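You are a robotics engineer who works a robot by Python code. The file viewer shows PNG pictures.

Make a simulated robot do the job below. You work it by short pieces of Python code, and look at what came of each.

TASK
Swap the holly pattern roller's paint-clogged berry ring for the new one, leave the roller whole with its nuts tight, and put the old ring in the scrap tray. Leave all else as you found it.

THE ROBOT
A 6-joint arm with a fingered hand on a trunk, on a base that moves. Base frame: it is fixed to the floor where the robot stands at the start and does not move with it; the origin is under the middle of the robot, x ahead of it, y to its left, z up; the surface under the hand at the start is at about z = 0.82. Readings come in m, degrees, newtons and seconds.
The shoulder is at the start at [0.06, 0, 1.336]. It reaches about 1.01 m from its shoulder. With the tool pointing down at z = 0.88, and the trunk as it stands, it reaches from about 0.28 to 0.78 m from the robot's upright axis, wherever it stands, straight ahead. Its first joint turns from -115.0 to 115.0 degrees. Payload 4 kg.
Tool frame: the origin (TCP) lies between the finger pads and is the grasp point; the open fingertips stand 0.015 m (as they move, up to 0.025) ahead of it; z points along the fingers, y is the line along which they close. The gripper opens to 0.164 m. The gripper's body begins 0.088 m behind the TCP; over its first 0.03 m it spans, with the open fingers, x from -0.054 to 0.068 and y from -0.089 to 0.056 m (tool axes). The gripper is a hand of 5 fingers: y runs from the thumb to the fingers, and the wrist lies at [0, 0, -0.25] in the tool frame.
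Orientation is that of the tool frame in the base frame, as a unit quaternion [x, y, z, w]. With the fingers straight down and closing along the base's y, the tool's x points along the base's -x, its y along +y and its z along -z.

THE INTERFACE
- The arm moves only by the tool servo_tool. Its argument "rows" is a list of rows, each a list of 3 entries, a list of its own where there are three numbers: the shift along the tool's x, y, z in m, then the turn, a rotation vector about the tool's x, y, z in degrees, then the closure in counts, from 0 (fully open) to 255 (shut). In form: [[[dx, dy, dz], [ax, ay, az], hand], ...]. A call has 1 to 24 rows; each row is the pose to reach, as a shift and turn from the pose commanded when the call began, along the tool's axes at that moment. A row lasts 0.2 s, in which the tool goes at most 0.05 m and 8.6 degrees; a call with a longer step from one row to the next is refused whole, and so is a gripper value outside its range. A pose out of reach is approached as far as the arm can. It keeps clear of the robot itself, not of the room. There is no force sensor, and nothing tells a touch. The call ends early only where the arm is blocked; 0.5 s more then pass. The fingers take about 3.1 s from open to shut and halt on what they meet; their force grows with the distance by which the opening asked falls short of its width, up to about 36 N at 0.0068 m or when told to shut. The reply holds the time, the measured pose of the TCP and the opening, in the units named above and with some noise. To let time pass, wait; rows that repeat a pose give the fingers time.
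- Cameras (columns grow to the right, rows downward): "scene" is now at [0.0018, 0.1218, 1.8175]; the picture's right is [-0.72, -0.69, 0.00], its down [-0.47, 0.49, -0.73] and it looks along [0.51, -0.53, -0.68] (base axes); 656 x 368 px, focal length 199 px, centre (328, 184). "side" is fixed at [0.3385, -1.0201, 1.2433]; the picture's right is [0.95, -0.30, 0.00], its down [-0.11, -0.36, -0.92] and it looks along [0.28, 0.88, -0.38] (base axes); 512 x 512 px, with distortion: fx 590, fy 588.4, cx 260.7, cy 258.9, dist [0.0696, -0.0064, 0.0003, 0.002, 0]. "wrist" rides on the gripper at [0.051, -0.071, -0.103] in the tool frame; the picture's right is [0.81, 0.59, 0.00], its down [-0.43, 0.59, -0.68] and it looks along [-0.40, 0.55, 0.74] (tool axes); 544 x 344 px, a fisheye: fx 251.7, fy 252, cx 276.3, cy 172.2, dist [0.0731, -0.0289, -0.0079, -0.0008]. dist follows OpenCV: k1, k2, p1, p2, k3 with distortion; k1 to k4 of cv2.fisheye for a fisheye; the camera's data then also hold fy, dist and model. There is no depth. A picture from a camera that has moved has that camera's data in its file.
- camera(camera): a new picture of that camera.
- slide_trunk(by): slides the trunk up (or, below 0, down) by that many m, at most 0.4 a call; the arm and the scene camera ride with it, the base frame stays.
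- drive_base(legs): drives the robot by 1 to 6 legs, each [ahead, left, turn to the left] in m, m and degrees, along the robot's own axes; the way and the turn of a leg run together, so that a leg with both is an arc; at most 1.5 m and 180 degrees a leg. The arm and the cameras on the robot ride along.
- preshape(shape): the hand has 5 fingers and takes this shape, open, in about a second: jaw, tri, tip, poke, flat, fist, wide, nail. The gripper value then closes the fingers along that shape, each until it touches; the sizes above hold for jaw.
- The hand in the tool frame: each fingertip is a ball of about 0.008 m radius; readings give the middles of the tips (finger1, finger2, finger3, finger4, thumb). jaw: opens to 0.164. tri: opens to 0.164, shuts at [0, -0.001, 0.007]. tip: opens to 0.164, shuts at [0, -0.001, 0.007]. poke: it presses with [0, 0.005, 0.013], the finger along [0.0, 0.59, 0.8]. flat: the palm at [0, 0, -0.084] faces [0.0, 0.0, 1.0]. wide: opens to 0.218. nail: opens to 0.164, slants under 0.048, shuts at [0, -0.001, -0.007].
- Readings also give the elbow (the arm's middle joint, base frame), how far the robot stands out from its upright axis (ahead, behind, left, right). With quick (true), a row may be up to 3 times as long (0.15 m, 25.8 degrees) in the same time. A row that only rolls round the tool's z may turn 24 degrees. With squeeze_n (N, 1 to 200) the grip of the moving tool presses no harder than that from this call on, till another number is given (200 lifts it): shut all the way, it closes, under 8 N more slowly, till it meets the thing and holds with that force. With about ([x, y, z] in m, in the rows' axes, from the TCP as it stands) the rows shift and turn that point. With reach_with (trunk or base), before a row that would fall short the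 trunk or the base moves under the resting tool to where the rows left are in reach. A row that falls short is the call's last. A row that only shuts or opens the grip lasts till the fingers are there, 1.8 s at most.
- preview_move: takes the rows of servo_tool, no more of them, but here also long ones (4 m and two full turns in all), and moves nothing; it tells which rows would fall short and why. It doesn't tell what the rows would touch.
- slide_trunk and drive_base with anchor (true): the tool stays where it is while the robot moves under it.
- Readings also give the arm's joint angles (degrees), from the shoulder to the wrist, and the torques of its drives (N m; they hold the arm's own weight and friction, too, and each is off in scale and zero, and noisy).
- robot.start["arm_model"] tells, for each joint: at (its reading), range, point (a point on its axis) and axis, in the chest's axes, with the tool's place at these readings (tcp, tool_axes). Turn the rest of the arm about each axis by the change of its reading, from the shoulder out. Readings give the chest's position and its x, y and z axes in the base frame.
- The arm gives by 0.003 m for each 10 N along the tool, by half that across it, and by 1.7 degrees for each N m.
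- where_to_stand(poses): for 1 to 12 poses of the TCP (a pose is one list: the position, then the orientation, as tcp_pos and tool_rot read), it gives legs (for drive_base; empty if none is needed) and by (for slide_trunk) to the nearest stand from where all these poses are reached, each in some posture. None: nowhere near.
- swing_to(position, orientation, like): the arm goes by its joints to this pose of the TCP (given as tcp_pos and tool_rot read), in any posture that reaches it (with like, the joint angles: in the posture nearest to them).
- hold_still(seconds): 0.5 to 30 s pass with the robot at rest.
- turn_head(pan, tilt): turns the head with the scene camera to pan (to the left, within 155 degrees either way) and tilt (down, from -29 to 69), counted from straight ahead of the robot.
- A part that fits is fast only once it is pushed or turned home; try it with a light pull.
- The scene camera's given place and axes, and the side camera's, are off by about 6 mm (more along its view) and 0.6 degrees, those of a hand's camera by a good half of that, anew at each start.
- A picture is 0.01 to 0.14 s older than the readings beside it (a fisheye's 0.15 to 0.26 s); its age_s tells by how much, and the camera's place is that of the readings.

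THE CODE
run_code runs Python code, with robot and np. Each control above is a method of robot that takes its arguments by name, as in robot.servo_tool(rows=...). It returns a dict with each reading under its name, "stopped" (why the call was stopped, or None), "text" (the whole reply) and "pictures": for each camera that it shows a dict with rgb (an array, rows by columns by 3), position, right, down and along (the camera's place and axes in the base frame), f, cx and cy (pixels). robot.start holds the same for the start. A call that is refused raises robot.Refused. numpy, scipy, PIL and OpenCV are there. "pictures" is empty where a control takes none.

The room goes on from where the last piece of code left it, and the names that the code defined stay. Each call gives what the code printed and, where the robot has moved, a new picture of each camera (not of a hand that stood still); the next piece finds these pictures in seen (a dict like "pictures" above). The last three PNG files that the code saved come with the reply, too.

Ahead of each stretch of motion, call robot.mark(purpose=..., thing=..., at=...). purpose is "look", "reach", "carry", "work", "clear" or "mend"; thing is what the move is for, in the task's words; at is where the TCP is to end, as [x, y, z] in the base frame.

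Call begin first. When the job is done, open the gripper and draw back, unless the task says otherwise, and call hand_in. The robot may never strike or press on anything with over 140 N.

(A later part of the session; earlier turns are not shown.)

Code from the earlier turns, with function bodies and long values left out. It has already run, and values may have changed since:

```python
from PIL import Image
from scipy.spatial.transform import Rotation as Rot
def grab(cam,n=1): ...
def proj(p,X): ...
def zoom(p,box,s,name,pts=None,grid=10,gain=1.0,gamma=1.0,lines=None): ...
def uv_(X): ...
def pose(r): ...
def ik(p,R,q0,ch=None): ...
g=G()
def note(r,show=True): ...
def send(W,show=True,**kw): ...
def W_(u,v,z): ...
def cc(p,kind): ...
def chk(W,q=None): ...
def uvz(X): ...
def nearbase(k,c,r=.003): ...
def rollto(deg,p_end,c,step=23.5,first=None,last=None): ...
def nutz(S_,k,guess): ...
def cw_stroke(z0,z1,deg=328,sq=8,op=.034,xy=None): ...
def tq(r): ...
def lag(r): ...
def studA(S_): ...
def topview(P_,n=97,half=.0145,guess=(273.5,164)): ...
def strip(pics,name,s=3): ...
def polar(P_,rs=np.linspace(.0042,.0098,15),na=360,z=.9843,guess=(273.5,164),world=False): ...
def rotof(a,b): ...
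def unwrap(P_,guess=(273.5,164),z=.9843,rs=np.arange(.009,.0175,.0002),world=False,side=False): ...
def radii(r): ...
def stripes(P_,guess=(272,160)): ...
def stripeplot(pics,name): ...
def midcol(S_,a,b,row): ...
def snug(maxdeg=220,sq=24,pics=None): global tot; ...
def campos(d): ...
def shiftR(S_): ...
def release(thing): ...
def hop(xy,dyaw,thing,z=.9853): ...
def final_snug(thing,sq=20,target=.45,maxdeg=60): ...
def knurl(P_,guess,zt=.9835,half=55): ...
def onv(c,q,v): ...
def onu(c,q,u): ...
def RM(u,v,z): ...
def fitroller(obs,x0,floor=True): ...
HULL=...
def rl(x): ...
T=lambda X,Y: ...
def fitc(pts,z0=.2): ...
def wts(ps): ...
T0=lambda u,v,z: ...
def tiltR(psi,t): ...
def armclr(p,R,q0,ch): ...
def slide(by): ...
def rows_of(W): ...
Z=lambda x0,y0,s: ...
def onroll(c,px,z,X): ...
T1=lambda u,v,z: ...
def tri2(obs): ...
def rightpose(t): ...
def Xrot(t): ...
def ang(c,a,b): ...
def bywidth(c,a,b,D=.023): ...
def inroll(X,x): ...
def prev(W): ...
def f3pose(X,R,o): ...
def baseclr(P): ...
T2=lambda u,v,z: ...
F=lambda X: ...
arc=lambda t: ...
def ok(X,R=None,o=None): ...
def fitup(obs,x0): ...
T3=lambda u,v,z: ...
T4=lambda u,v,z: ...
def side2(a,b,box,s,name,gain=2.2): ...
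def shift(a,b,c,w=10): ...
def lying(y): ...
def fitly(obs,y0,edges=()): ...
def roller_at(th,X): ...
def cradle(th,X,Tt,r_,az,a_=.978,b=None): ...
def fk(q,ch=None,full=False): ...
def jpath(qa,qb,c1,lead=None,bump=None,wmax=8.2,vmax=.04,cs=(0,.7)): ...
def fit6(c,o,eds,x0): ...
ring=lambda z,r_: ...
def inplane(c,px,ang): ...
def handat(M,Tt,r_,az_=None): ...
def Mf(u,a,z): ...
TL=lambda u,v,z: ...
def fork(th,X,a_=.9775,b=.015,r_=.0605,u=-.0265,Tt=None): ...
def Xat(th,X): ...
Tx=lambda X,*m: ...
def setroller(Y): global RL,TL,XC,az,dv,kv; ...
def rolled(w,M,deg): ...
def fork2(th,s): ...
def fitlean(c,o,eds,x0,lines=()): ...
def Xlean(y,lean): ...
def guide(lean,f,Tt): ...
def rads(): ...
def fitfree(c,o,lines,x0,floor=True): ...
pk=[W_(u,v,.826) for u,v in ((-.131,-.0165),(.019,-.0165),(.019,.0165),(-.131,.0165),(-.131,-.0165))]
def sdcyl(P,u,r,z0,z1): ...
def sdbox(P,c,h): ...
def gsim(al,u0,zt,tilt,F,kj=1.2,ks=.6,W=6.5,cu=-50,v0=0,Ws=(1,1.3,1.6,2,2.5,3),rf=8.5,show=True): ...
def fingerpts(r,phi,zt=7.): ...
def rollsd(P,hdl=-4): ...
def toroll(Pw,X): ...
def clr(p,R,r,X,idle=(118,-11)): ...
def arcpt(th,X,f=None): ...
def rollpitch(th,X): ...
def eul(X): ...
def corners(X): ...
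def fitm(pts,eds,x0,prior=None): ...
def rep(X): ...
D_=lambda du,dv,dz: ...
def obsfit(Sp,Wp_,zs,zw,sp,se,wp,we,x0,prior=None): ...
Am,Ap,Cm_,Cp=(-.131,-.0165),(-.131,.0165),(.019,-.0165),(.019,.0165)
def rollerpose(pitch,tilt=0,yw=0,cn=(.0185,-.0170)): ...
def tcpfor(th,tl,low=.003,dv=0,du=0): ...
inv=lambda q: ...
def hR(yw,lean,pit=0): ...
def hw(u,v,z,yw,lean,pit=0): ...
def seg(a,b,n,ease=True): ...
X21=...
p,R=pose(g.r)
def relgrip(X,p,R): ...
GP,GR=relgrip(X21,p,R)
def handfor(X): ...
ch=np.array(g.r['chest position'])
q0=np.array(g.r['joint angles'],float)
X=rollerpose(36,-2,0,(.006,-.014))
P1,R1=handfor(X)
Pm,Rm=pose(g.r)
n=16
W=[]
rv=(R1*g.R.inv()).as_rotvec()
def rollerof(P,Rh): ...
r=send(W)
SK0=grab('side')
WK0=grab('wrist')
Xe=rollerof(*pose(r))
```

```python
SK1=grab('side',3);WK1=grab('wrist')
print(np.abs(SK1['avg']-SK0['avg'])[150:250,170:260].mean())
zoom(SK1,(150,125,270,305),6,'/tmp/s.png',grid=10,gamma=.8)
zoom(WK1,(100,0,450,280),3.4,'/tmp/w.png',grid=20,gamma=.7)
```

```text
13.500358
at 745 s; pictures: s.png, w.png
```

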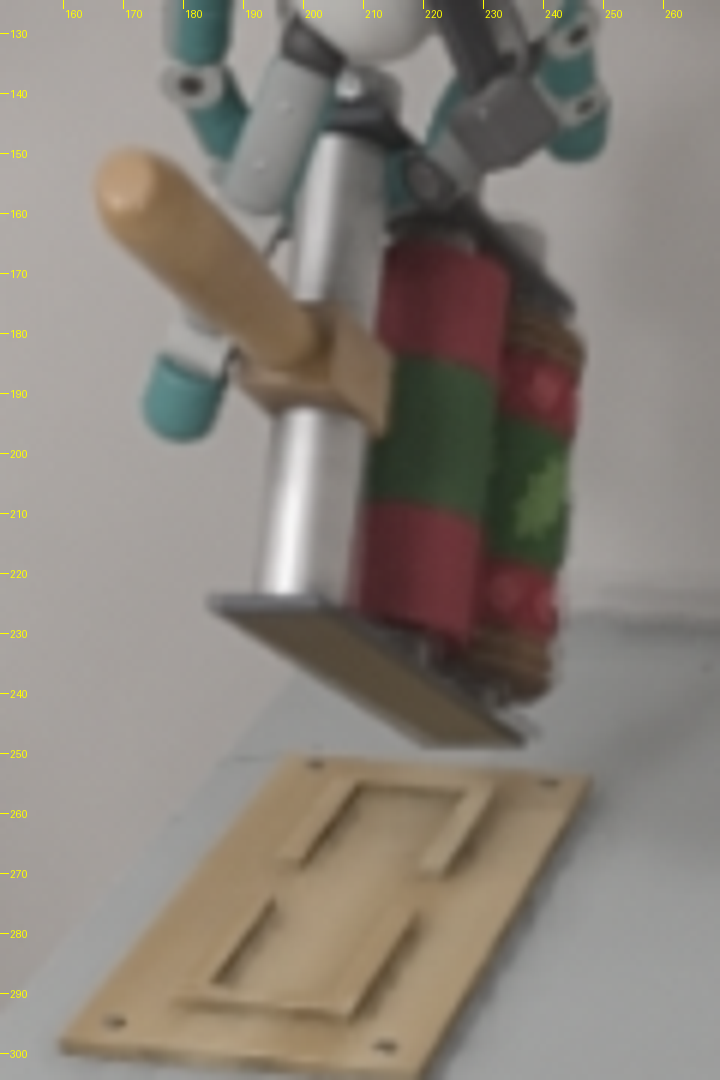

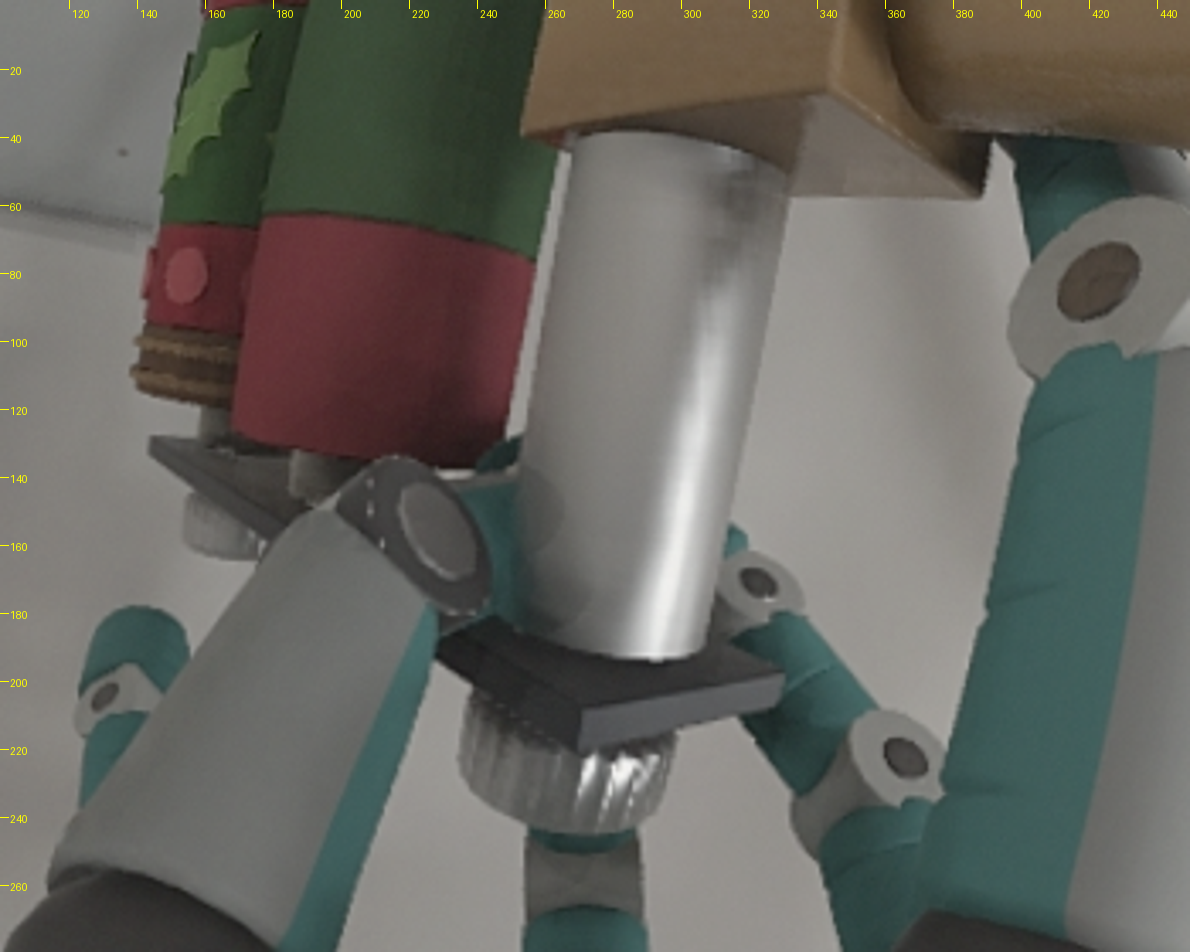

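```python
SS=[grab('side') for i in range(18)]
ims=[np.array(zoom(s,(178,212,252,262),4,'/tmp/x.png',grid=10,gamma=.9)) for s in SS]
Image.fromarray(np.vstack([np.hstack(ims[i:i+6]) for i in (0,6,12)])).save('/tmp/a.png')
```

```text
at 748 s; pictures: x.png, a.png
```

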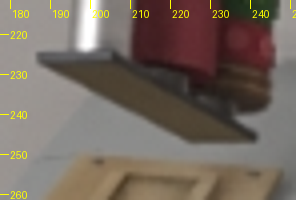

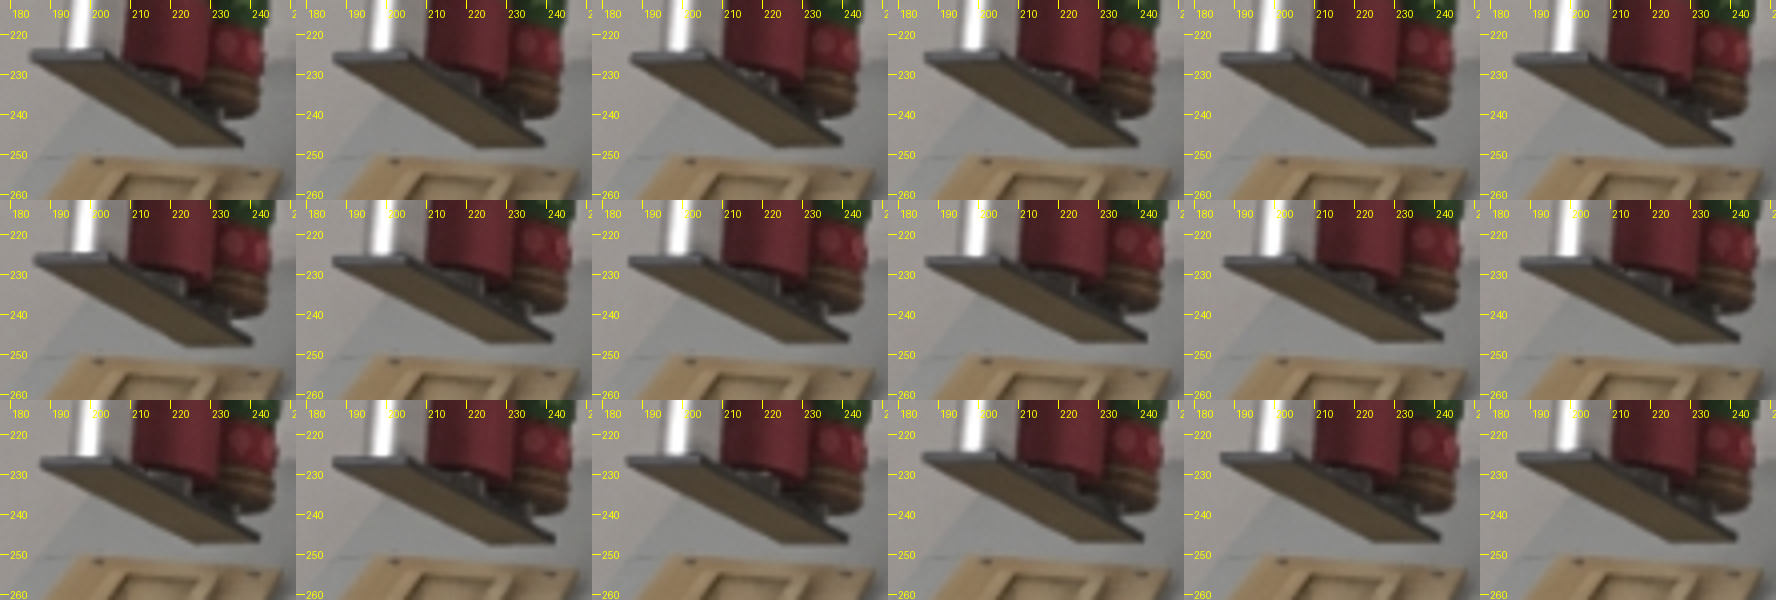

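```python
r=robot.hold_still(seconds=.5);note(r)
SK2=grab('side',14);WK2=grab('wrist',8)
zoom(SK2,(150,125,270,305),6,'/tmp/s.png',grid=10,gamma=.8)
zoom(WK2,(100,0,450,280),3.4,'/tmp/w.png',grid=20,gamma=.7)
```

```text
t 751.6 stop None tcp [ 0.5551 -0.0348  1.0178] err mm [ 0.5  2.7 -3.8] rot err [ 0.4  0.5 -0.1] yaw 44.7 open 0.0
  q [-18.1, 51.3, 0.0, 64.1, 33.7, 73.4, -140.0] tq [0.72, -32.97, 1.14, -16.64, 2.18, 0.74, -0.59] chest z 1.179
  tips [[88.5, -27.2, 4.8], [5.2, 5.2, 4.8], [-6.1, 2.8, 8.0], [-89.4, -28.9, 4.9], [0.0, -6.4, 8.1]]
at 752 s; pictures: scene, wrist, side, s.png, w.png
```

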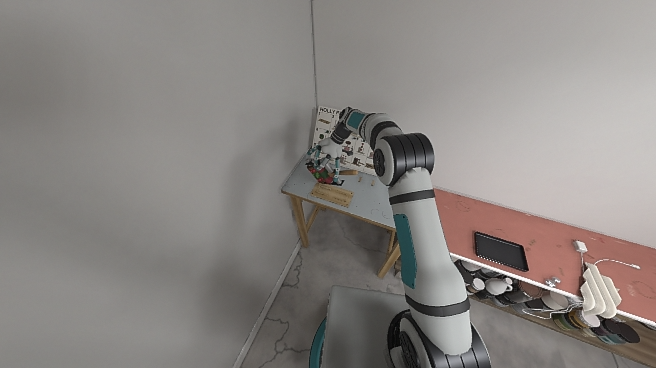

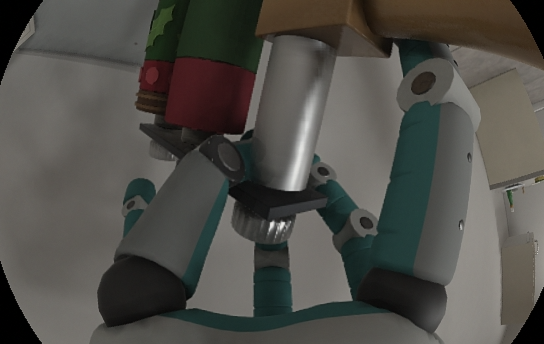

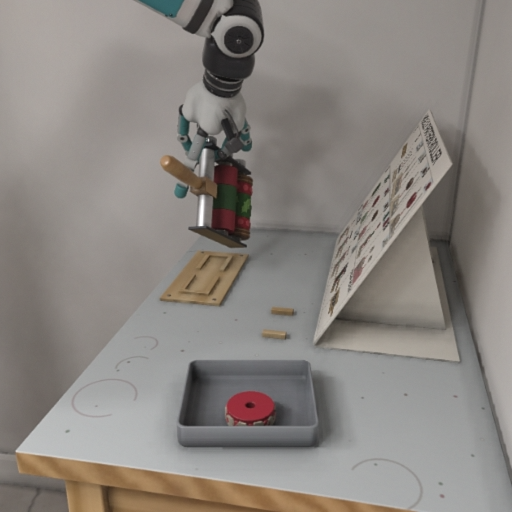

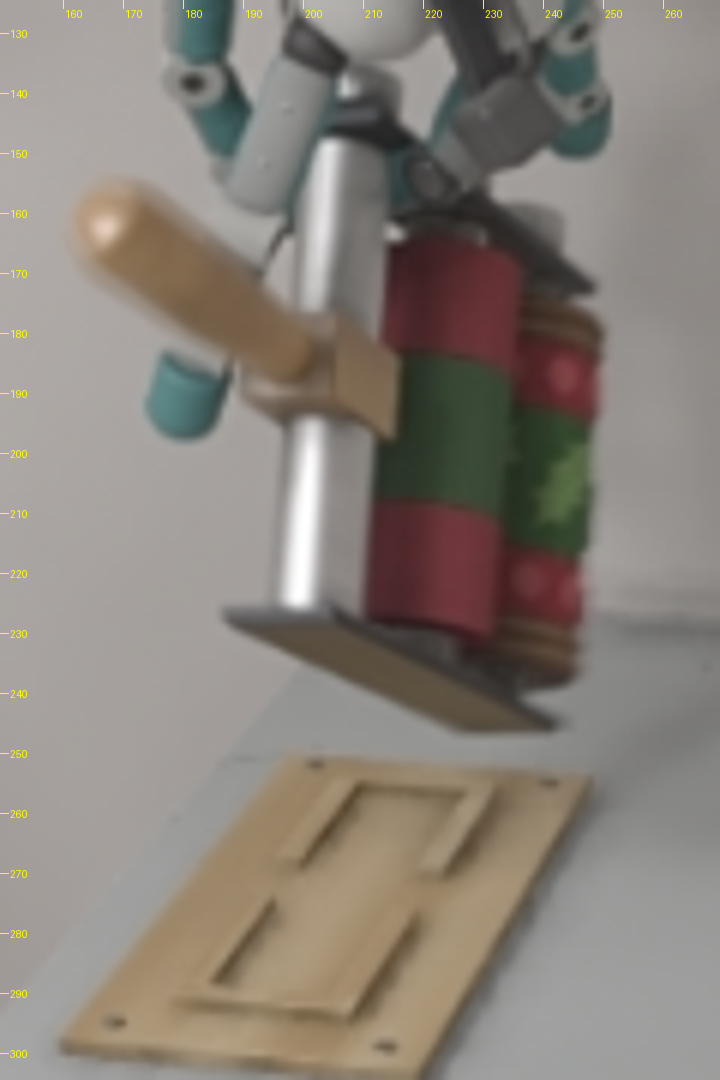

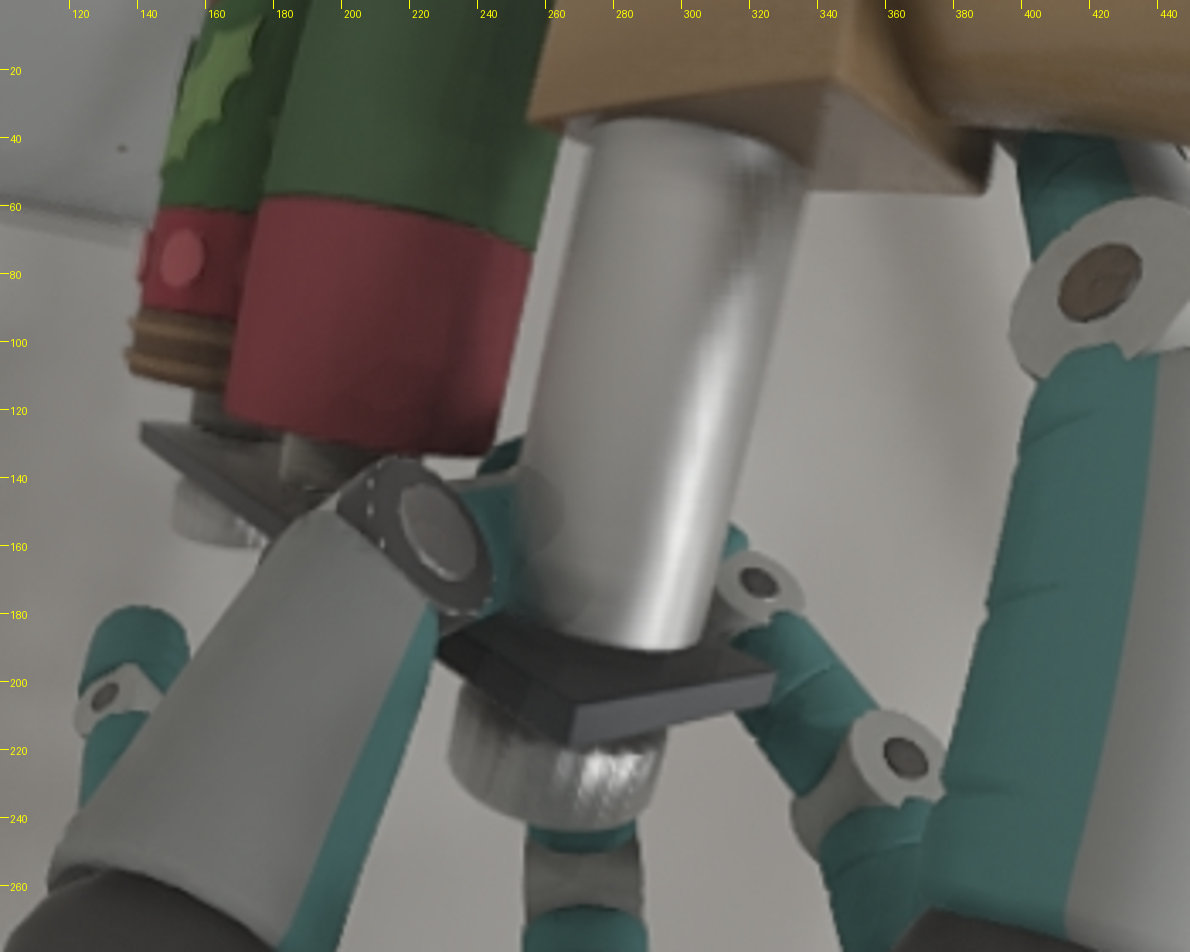

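```python
X22=obsfit(SK2,WK2,Z(150,125,6),Z(100,0,3.4),
 [(Am+(.826,),(223,620)),(Ap+(.826,),(333,619)),(Cm_+(.826,),(457,731)),(Cp+(.826,),(558,729)),(Cp+(.964,),(595,293))],
 [(-.112,q) for q in ((302,200),(387,200),(276,580),(362,580))]+[(-.052,q) for q in ((519,300),(496,600))]+[(0,q) for q in ((597,400),(580,620))],
 [(Am+(.964,),(776,672)),(Am+(.968,),(770,702)),(Ap+(.964,),(575,706)),(Ap+(.968,),(569,744)),(Cp+(.964,),(141,423))],
 [(-.112,q) for q in ((588,150),(520,460),(805,220),(712,590))]+[(-.052,q) for q in ((288,50),(230,380),(552,170),(498,430))]+[(0,q) for q in ((188,70),(140,290))],rollerpose(34,-2,-12,cn=(.01,.015)))
print('com',uvz(Tx(X22,-.05,0,.897)))
zoom(SK2,(150,125,270,305),6,'/tmp/s.png',grid=10,gamma=.8,lines=[proj(cc(SK2,'side'),L) for L in rl(X22)])
```

```text
[ 0.3 -0.9  0.3 -0.9  1.2 -0.5  0.1  0.5 -0.   0.3  1.1  0.   0.8  0.1  1.5 -0.8  1.1 -0.6  0.7  0.5  1.6 -2.7 -1.4  0.1  0.1  1.  -0.   0.4 -0.8
 -0.9  1.5  1.2  1.6  0.1  0.   0.4  0.6  0.4]
yaw,pitch,roll [-13.6  31.1  -9. ]  edge-first (XZY) [-7.8 -8.8 32.6]
corners C-,C+,A-,A+ [[18.1, 14.2, 849.5], [13.0, 46.5, 853.9], [-106.8, -16.0, 927.1], [-111.8, 16.3, 931.5]]
tcp uvz [   4.7  -21.  1017.8] in roller [-86.2 -26.4 962.3] tips [[-137.0, -32.0, 885.0], [-87.0, -35.0, 959.0], [-77.0, -31.0, 964.0], [-16.0, 20.0, 1004.0], [-79.0, -25.0, 955.0]]
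com [ -4.1  14.2 947.4]
at 752 s; pictures: s.png
```

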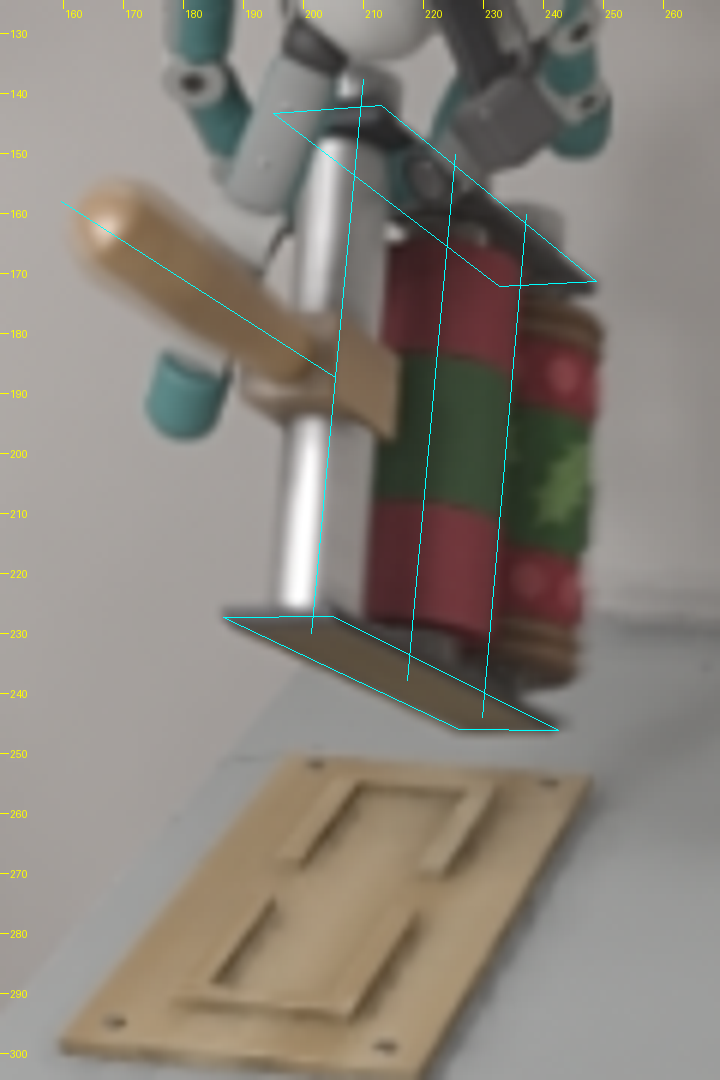

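```python
Pm,Rm=pose(g.r);off=g.p-Pm
Rz=Rot.from_euler('z',8,degrees=True);cv=Rz.apply(Tx(X22,.019,-.0165,.826)-Pm);R1=Rz*g.R
tc=lambda u,v,z:W_(u/1000,v/1000,z/1000)-cv+off
W=[];p0=g.p.copy();R0=g.R;a=tc(7,-8,836)
for k in range(1,9):
    f=.5-.5*np.cos(np.pi*k/8);W.append((p0+(a-p0)*f,Rot.from_euler('z',8*f,degrees=True)*R0,255))
for c_ in ((7,-8,833),(7.5,-8.5,830.5),(9,-10,829),(12,-13,828.5),(15,-16,828.3),(17.5,-18.5,828.2),(18.5,-19.5,828)): W.append((tc(*c_),R1,255))
chk(W)
robot.mark(purpose="mend",thing="holly pattern roller",at=[float(v) for v in W[-1][0]])
r=send(W)
SK3=grab('side',5);WK3=grab('wrist',2)
zoom(SK3,(140,135,260,305),6,'/tmp/s.png',grid=10,gamma=.8)
zoom(WK3,(100,0,450,280),3.4,'/tmp/w.png',grid=20,gamma=.7)
zoom(SK3,(180,225,250,275),14,'/tmp/s2.png',grid=10,gamma=.8)
```

```text
rows 15 q min [ -19.   50.    0.   65.   32.   73. -148.] max [ -18.   51.    0.   69.   33.   75. -141.] end [ -19.   50.    0.   69.   32.   73. -147.]
t 755.7 stop None tcp [ 0.5259 -0.0249  0.9985] err mm [ 0.8  0.9 -1.6] rot err [ 0.4  0.6 -0.3] yaw 52.5 open 0.0
  q [-19.5, 50.7, 0.0, 68.2, 32.8, 73.5, -147.1] tq [1.15, -32.74, 1.5, -15.22, 1.67, 1.03, -0.51] chest z 1.179
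  tips [[89.1, -28.1, 5.0], [5.2, 5.2, 4.8], [-6.1, 2.8, 8.0], [-89.4, -28.9, 4.9], [0.1, -6.1, 7.7]]
at 756 s; pictures: scene, wrist, side, s.png, w.png, s2.png
```

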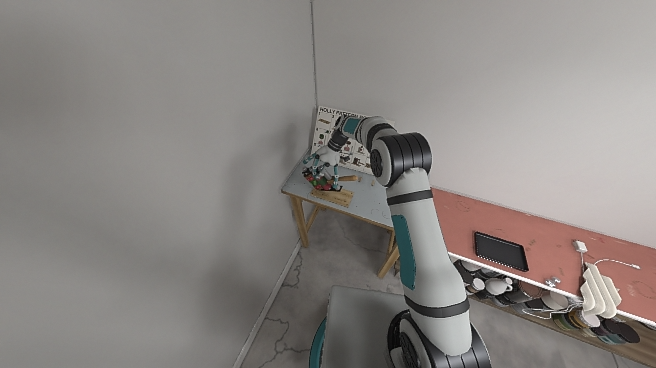

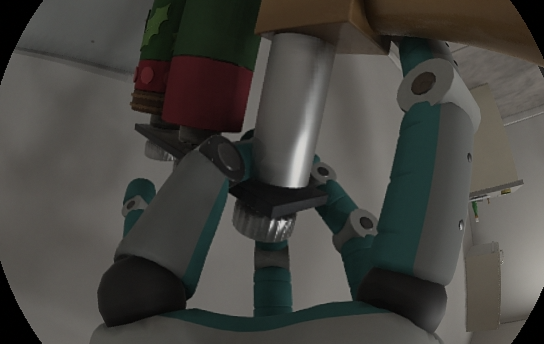

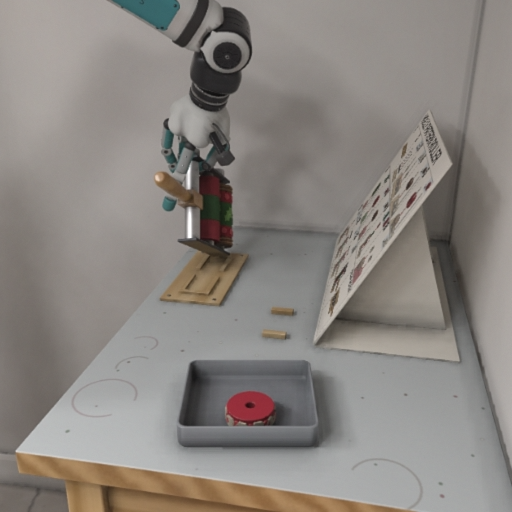

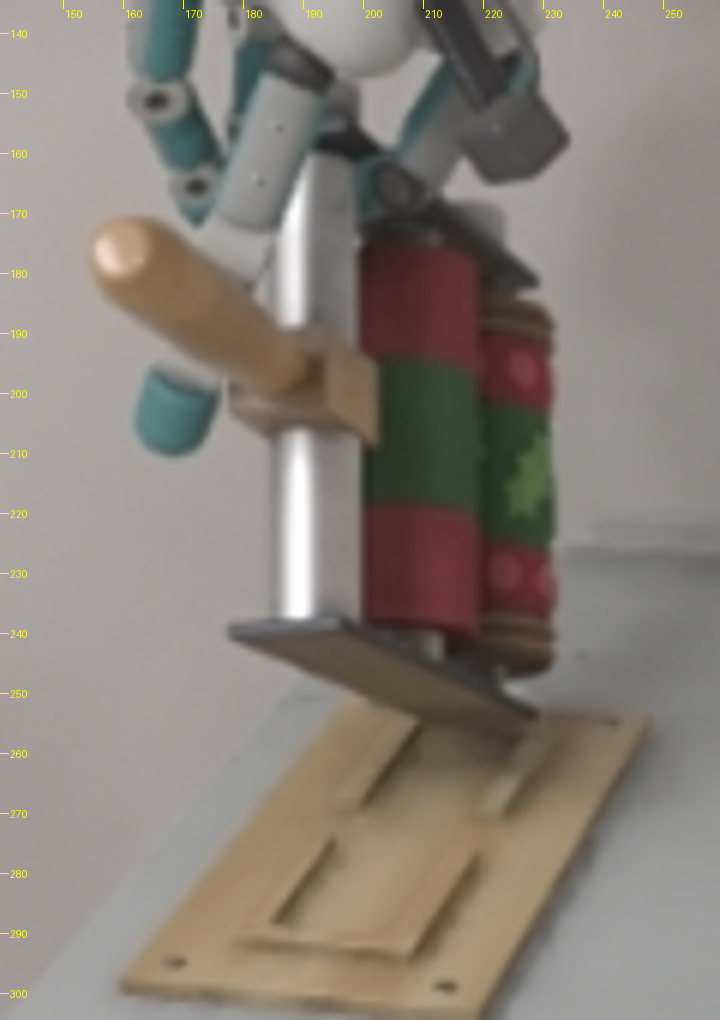

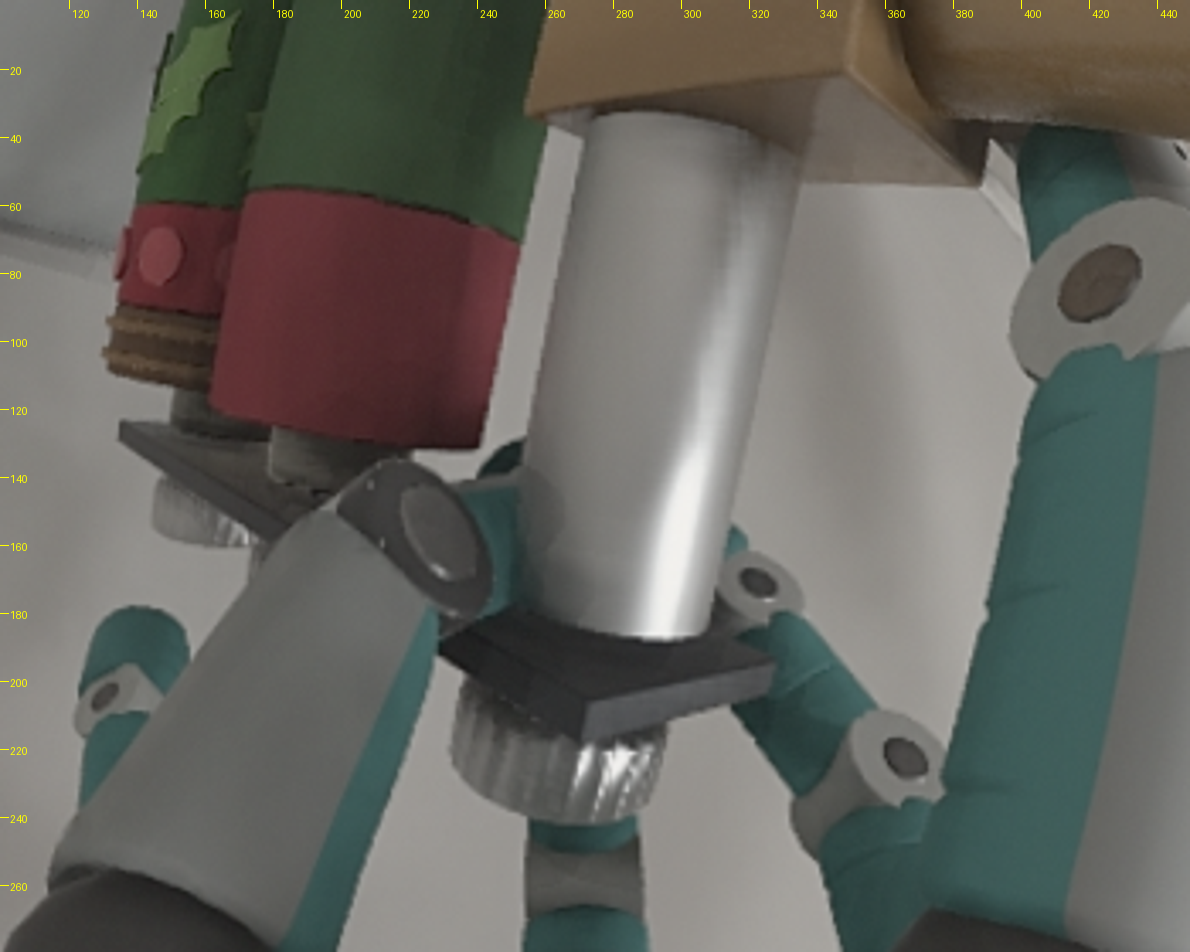

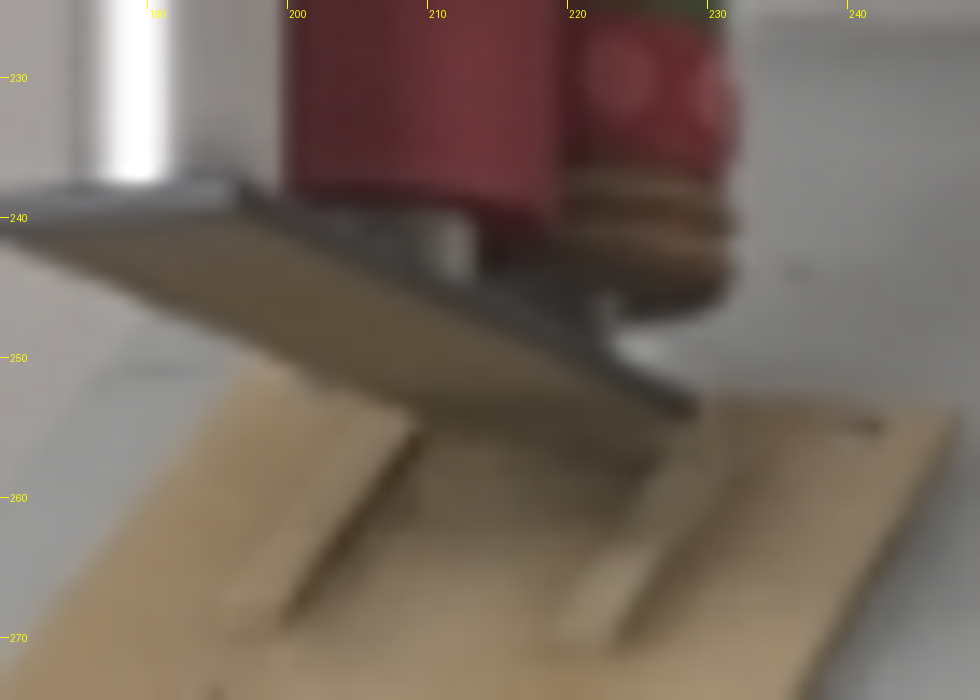

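```python
zz=Z(180,225,14);inv=lambda q:((zz(*q)[0]-140+.5)*6,(zz(*q)[1]-135+.5)*6)
X23=obsfit(SK3,WK3,Z(140,135,6),Z(100,0,3.4),
 [(Am+(.826,),(229,638)),(Ap+(.826,),(343,630)),(Cp+(.826,),inv((690,420))),(Cp+(.964,),(539,286))],
 [(-.112,q) for q in ((272,460),(361,460),(272,600),(361,600),(358,240))]+[(-.052,q) for q in ((480,300),(481,600))]+[(0,q) for q in ((552,400),(553,620))],
 [(Am+(.964,),(776,661)),(Am+(.968,),(770,692)),(Ap+(.964,),(587,701)),(Ap+(.968,),(581,742)),(Cp+(.964,),(120,422))],
 [(-.112,q) for q in ((585,150),(524,460),(798,220),(712,590))]+[(-.052,q) for q in ((268,50),(212,380),(541,170),(484,430))]+[(0,q) for q in ((162,70),(117,290))],rollerpose(32,-8,-3,cn=(.018,-.015)))
cs=cc(SK3,'side');zoom(SK3,(180,225,250,275),14,'/tmp/s2.png',grid=10,gamma=.8,lines=[proj(cs,rl(X23)[0]),proj(cs,pk)])
SK4=grab('side',6);zoom(SK4,(180,225,250,275),14,'/tmp/s3.png',grid=10,gamma=.8)
```

```text
[ 0.4 -1.2 -0.1 -1.   0.6 -0.4  0.3  0.4  1.3  0.   0.9  0.   1.3 -0.9  0.9 -1.   0.3  0.3  0.3 -0.3 -0.4  0.2 -2.   0.3  1.4 -0.2  0.5 -1.1 -1.5
  1.3  1.4  1.3  0.   0.7  0.5  0.3 -0. ]
yaw,pitch,roll [ -8.2  30.4 -10.6]  edge-first (XZY) [-9.1 -2.8 31.3]
corners C-,C+,A-,A+ [[18.7, -13.0, 828.9], [17.1, 19.5, 834.1], [-109.4, -31.5, 904.7], [-111.0, 1.0, 909.9]]
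tcp uvz [ -1.1 -51.3 998.5] in roller [-88.4 -26.5 963.8] tips [[-140.0, -30.0, 886.0], [-90.0, -35.0, 961.0], [-79.0, -32.0, 966.0], [-16.0, 17.0, 1005.0], [-82.0, -26.0, 957.0]]
at 759 s; pictures: s2.png, s3.png
```

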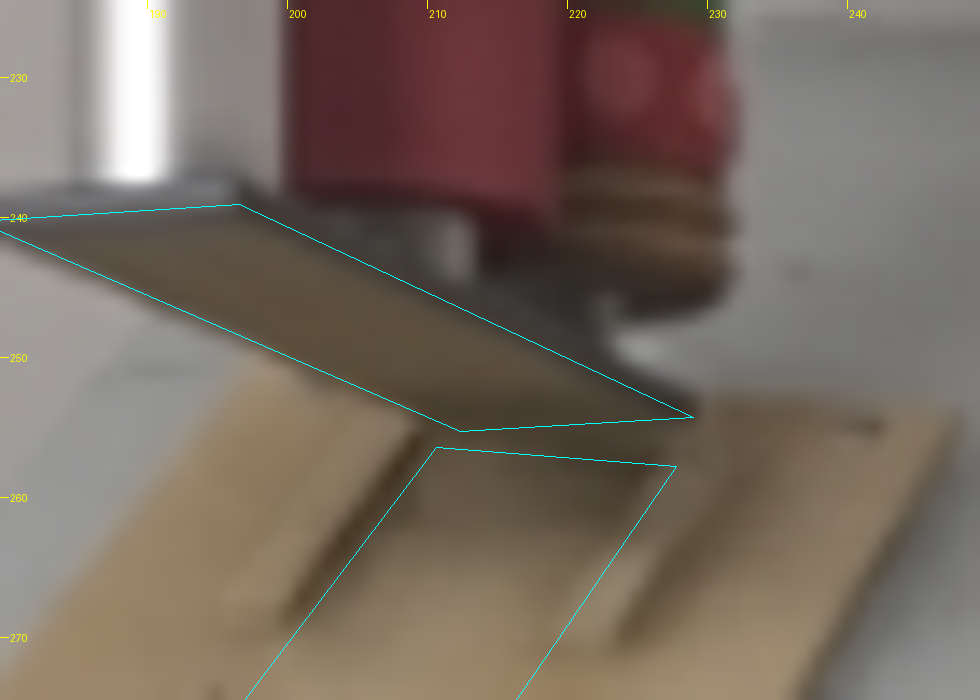

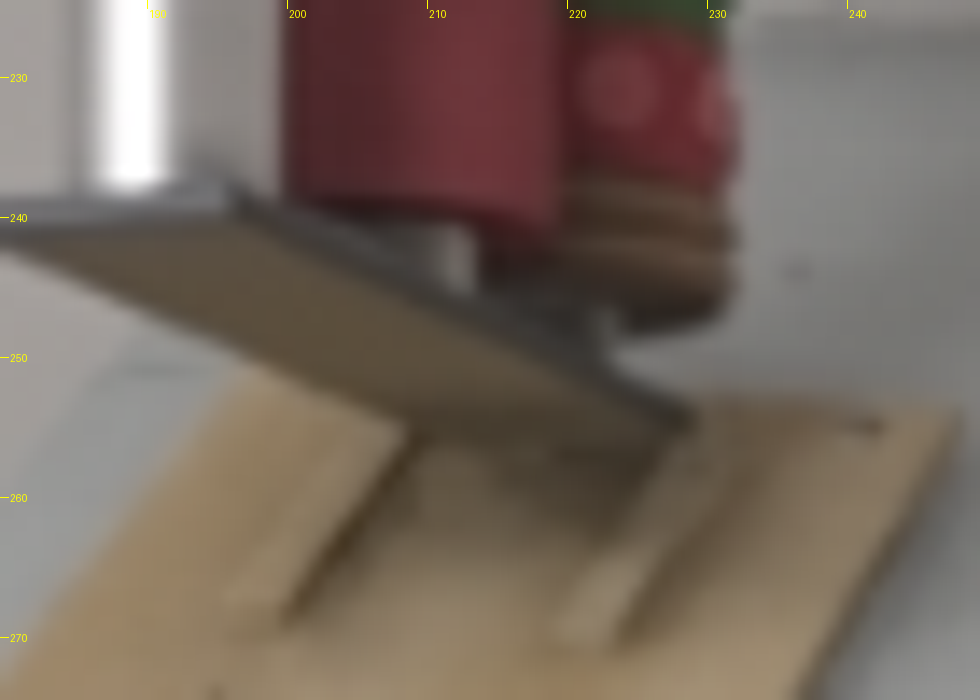

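```python
p0=g.p.copy()
W=[(p0+D_(*d),g.R,255) for d in ((0,-1.5,.8),(0,-4.5,1),(0,-7.5,.8),(0,-9,.3),(0,-9,-1),(0,-9,-2.5))]
robot.mark(purpose="mend",thing="holly pattern roller",at=[float(v) for v in W[-1][0]])
r=send(W)
SK5=grab('side',5);WK5=grab('wrist',2)
zoom(SK5,(140,135,260,305),6,'/tmp/s.png',grid=10,gamma=.8)
zoom(WK5,(100,0,450,280),3.4,'/tmp/w.png',grid=20,gamma=.7)
zoom(SK5,(180,225,250,275),14,'/tmp/s2.png',grid=10,gamma=.8);print(uvz(pose(r)[0]))
```

```text
t 760.6 stop None tcp [ 0.5175 -0.0198  0.9947] err mm [ 0.3  1.5 -2.9] rot err [ 0.4  0.6 -0.3] yaw 52.5 open 0.0
  q [-20.0, 49.6, 0.0, 70.6, 33.1, 72.2, -147.5] tq [0.79, -30.36, 0.96, -14.71, 1.2, 0.6, -0.45] chest z 1.1791
  tips [[87.3, -28.0, 4.9], [5.2, 5.2, 4.8], [-6.1, 2.8, 8.0], [-89.4, -28.9, 4.9], [0.7, -4.9, 7.2]]
[ -0.8 -61.1 994.7]
at 761 s; pictures: scene, wrist, side, s.png, w.png, s2.png
```

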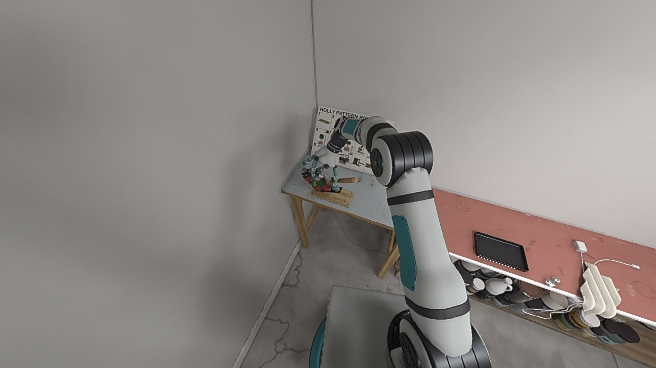

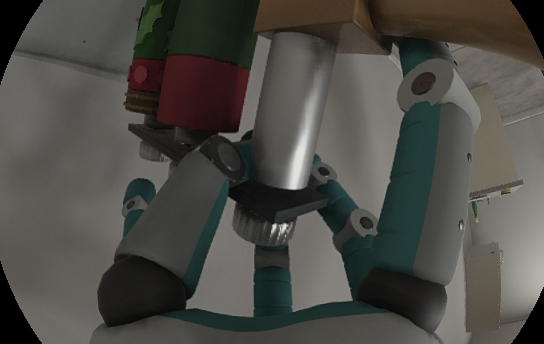

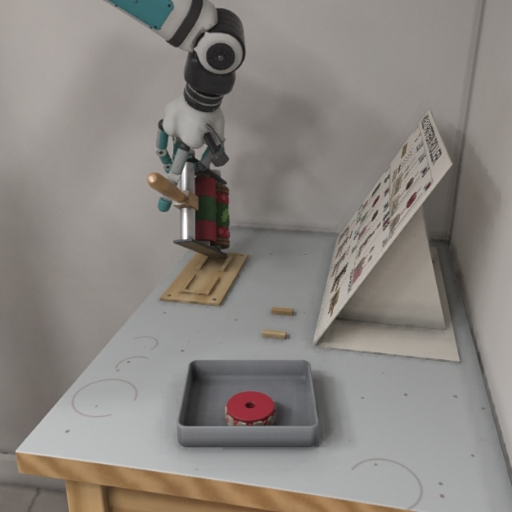

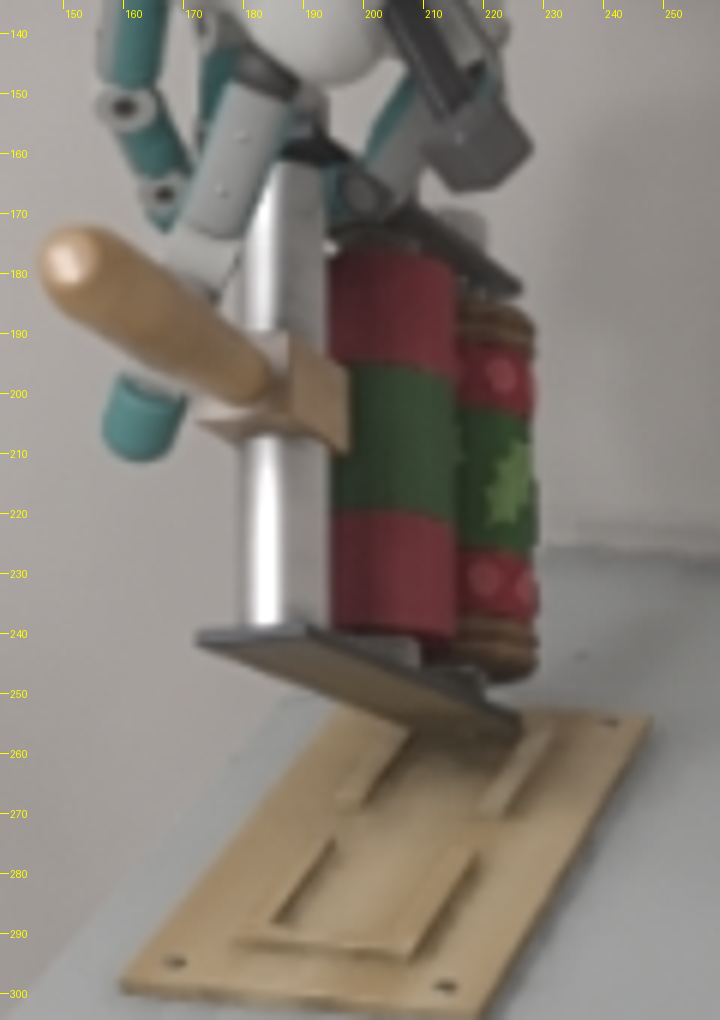

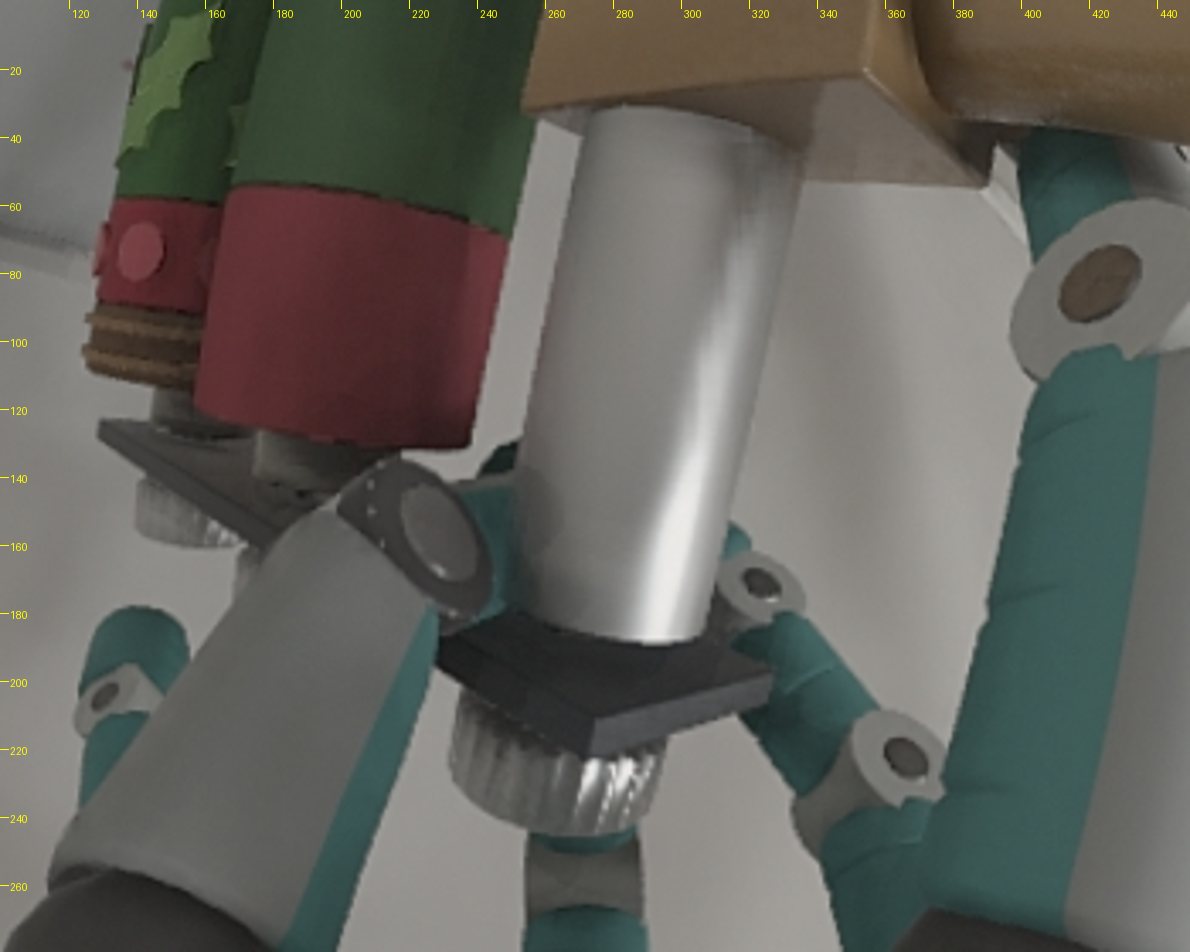

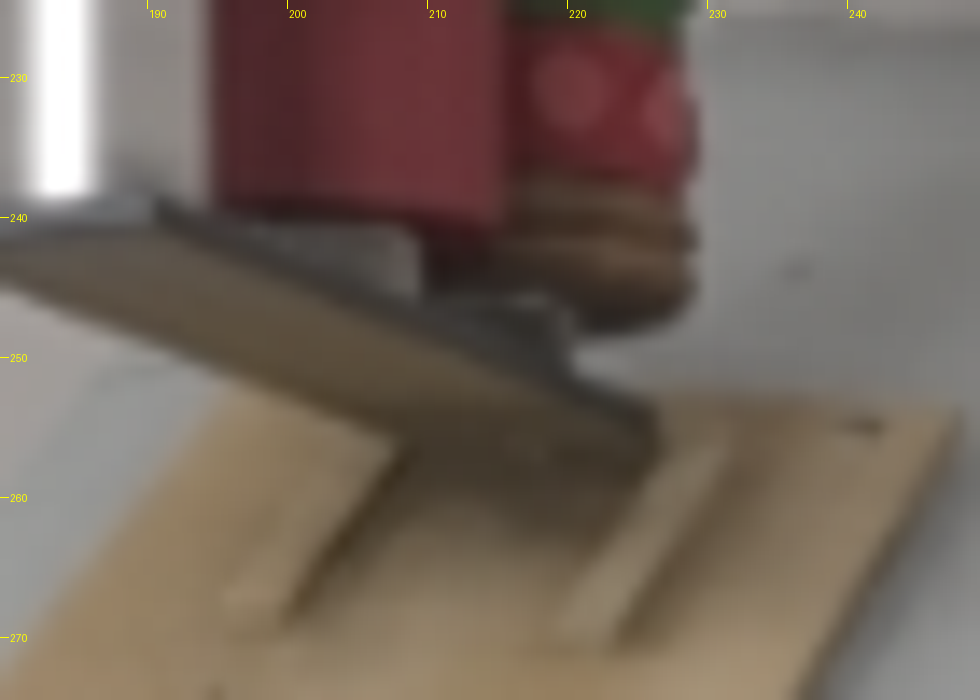

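```python
X24=obsfit(SK5,WK5,Z(140,135,6),Z(100,0,3.4),
 [(Am+(.826,),(195,645)),(Ap+(.826,),(308,638)),(Cp+(.826,),inv((655,442))),(Cp+(.964,),(522,292))],
 [(-.112,q) for q in ((239,470),(329,470),(240,600),(330,600),(326,260))]+[(-.052,q) for q in ((455,300),(459,600))]+[(0,q) for q in ((535,400),(538,630))],
 [(Am+(.964,),(774,673)),(Am+(.968,),(768,704)),(Ap+(.964,),(597,718)),(Ap+(.968,),(590,759)),(Cp+(.964,),(99,421))],
 [(-.112,q) for q in ((583,150),(519,460),(800,220),(712,590))]+[(-.052,q) for q in ((252,50),(197,380),(528,170),(473,430))]+[(0,q) for q in ((140,70),(96,290))],X23)
Rh=pose(g.r)[1]
for th,tl in ((30,-9),(28,-5),(25,0),(20,0),(15,0),(10,0),(5,0),(0,0)):
    X=rollerpose(th,tl,0,(.0185,-.0165));P=Tx(X,-.087,-.024,.961)
    T=np.round(toroll(P+Rh.apply(np.array(g.r['fingertips'])),X)).tolist()
    th_=toroll(P+Rh.apply(fingerpts(5,270)/1000),X);k=np.argmin(np.abs(th_[:20,1]-16.5))
    print(th,uvz(P),clr(P,Rh,7,X,(93.5,5)),'idle',T[0],T[3],'thumb at edge',np.round(th_[k]))
```

```text
[ 0.6 -2.2 -0.2 -2.8  0.  -1.7  0.8  0.3  2.1 -1.3  1.7 -1.2  1.1 -2.2  0.8 -2.   0.1 -0.6  0.7 -0.5 -0.3  0.3 -2.3 -0.2  1.8 -0.   1.3 -1.1 -1.4
  1.   1.   0.9 -0.5  0.5  0.6 -0.  -0.5]
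yaw,pitch,roll [-10.3  30.5 -11.8]  edge-first (XZY) [-10.1  -4.2  31.8]
corners C-,C+,A-,A+ [[14.5, -16.7, 827.9], [12.0, 15.7, 833.7], [-112.7, -39.9, 904.0], [-115.1, -7.5, 909.8]]
tcp uvz [ -0.8 -61.1 994.7] in roller [-85.4 -29.6 963.7] tips [[-136.0, -32.0, 887.0], [-87.0, -38.0, 961.0], [-77.0, -35.0, 966.0], [-12.0, 12.0, 1005.0], [-80.0, -30.0, 957.0]]
30 [ -5.8 -50.5 992.6] ['f1 handle -4', 'f2 plate 9', 'f3 plate 5', 'f4 nC 13', 'th post -1'] idle [-139.0, -31.0, 886.0] [-16.0, 23.0, 1000.0] thumb at edge [-97.  18. 953.]
28 [-11.7 -38.7 993.7] ['f1 handle -3', 'f2 plate 9', 'f3 plate 5', 'f4 nC 13', 'th post -2'] idle [-141.0, -29.0, 887.0] [-16.0, 24.0, 1000.0] thumb at edge [-99.  18. 955.]
25 [-20.5 -24.  993.1] ['f1 handle -4', 'f2 plate 9', 'f3 plate 5', 'f4 nC 13', 'th plate -4'] idle [-145.0, -25.0, 890.0] [-16.0, 23.0, 1000.0] thumb at edge [-101.   17.  959.]
20 [-34.9 -24.  989.1] ['f1 handle -2', 'f2 plate 9', 'f3 plate 5', 'f4 nC 8', 'th plate -5'] idle [-151.0, -25.0, 895.0] [-12.0, 23.0, 994.0] thumb at edge [-101.   17.  961.]
15 [-48.9 -24.  983.8] ['f1 handle 0', 'f2 plate 9', 'f3 plate 5', 'f4 nC 4', 'th plate -6'] idle [-157.0, -25.0, 901.0] [-10.0, 23.0, 987.0] thumb at edge [-101.   17.  962.]
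10 [-62.4 -24.  977.4] ['f1 handle 2', 'f2 plate 9', 'f3 plate 6', 'f4 nC 3', 'th plate -7'] idle [-162.0, -25.0, 907.0] [-8.0, 23.0, 980.0] thumb at edge [-101.   17.  963.]
5 [-75.3 -24.  969.7] ['f1 handle 5', 'f2 plate 9', 'f3 plate 6', 'f4 plate -1', 'th plate -8'] idle [-166.0, -25.0, 914.0] [-7.0, 23.0, 973.0] thumb at edge [-101.   17.  964.]
0 [-87.5 -24.  961. ] ['f1 handle 10', 'f2 plate 9', 'f3 plate 6', 'f4 plate -2', 'th plate -9'] idle [-170.0, -25.0, 921.0] [-6.0, 23.0, 966.0] thumb at edge [-100.   17.  965.]
at 761 s; pictures: none, as the robot has not moved
```

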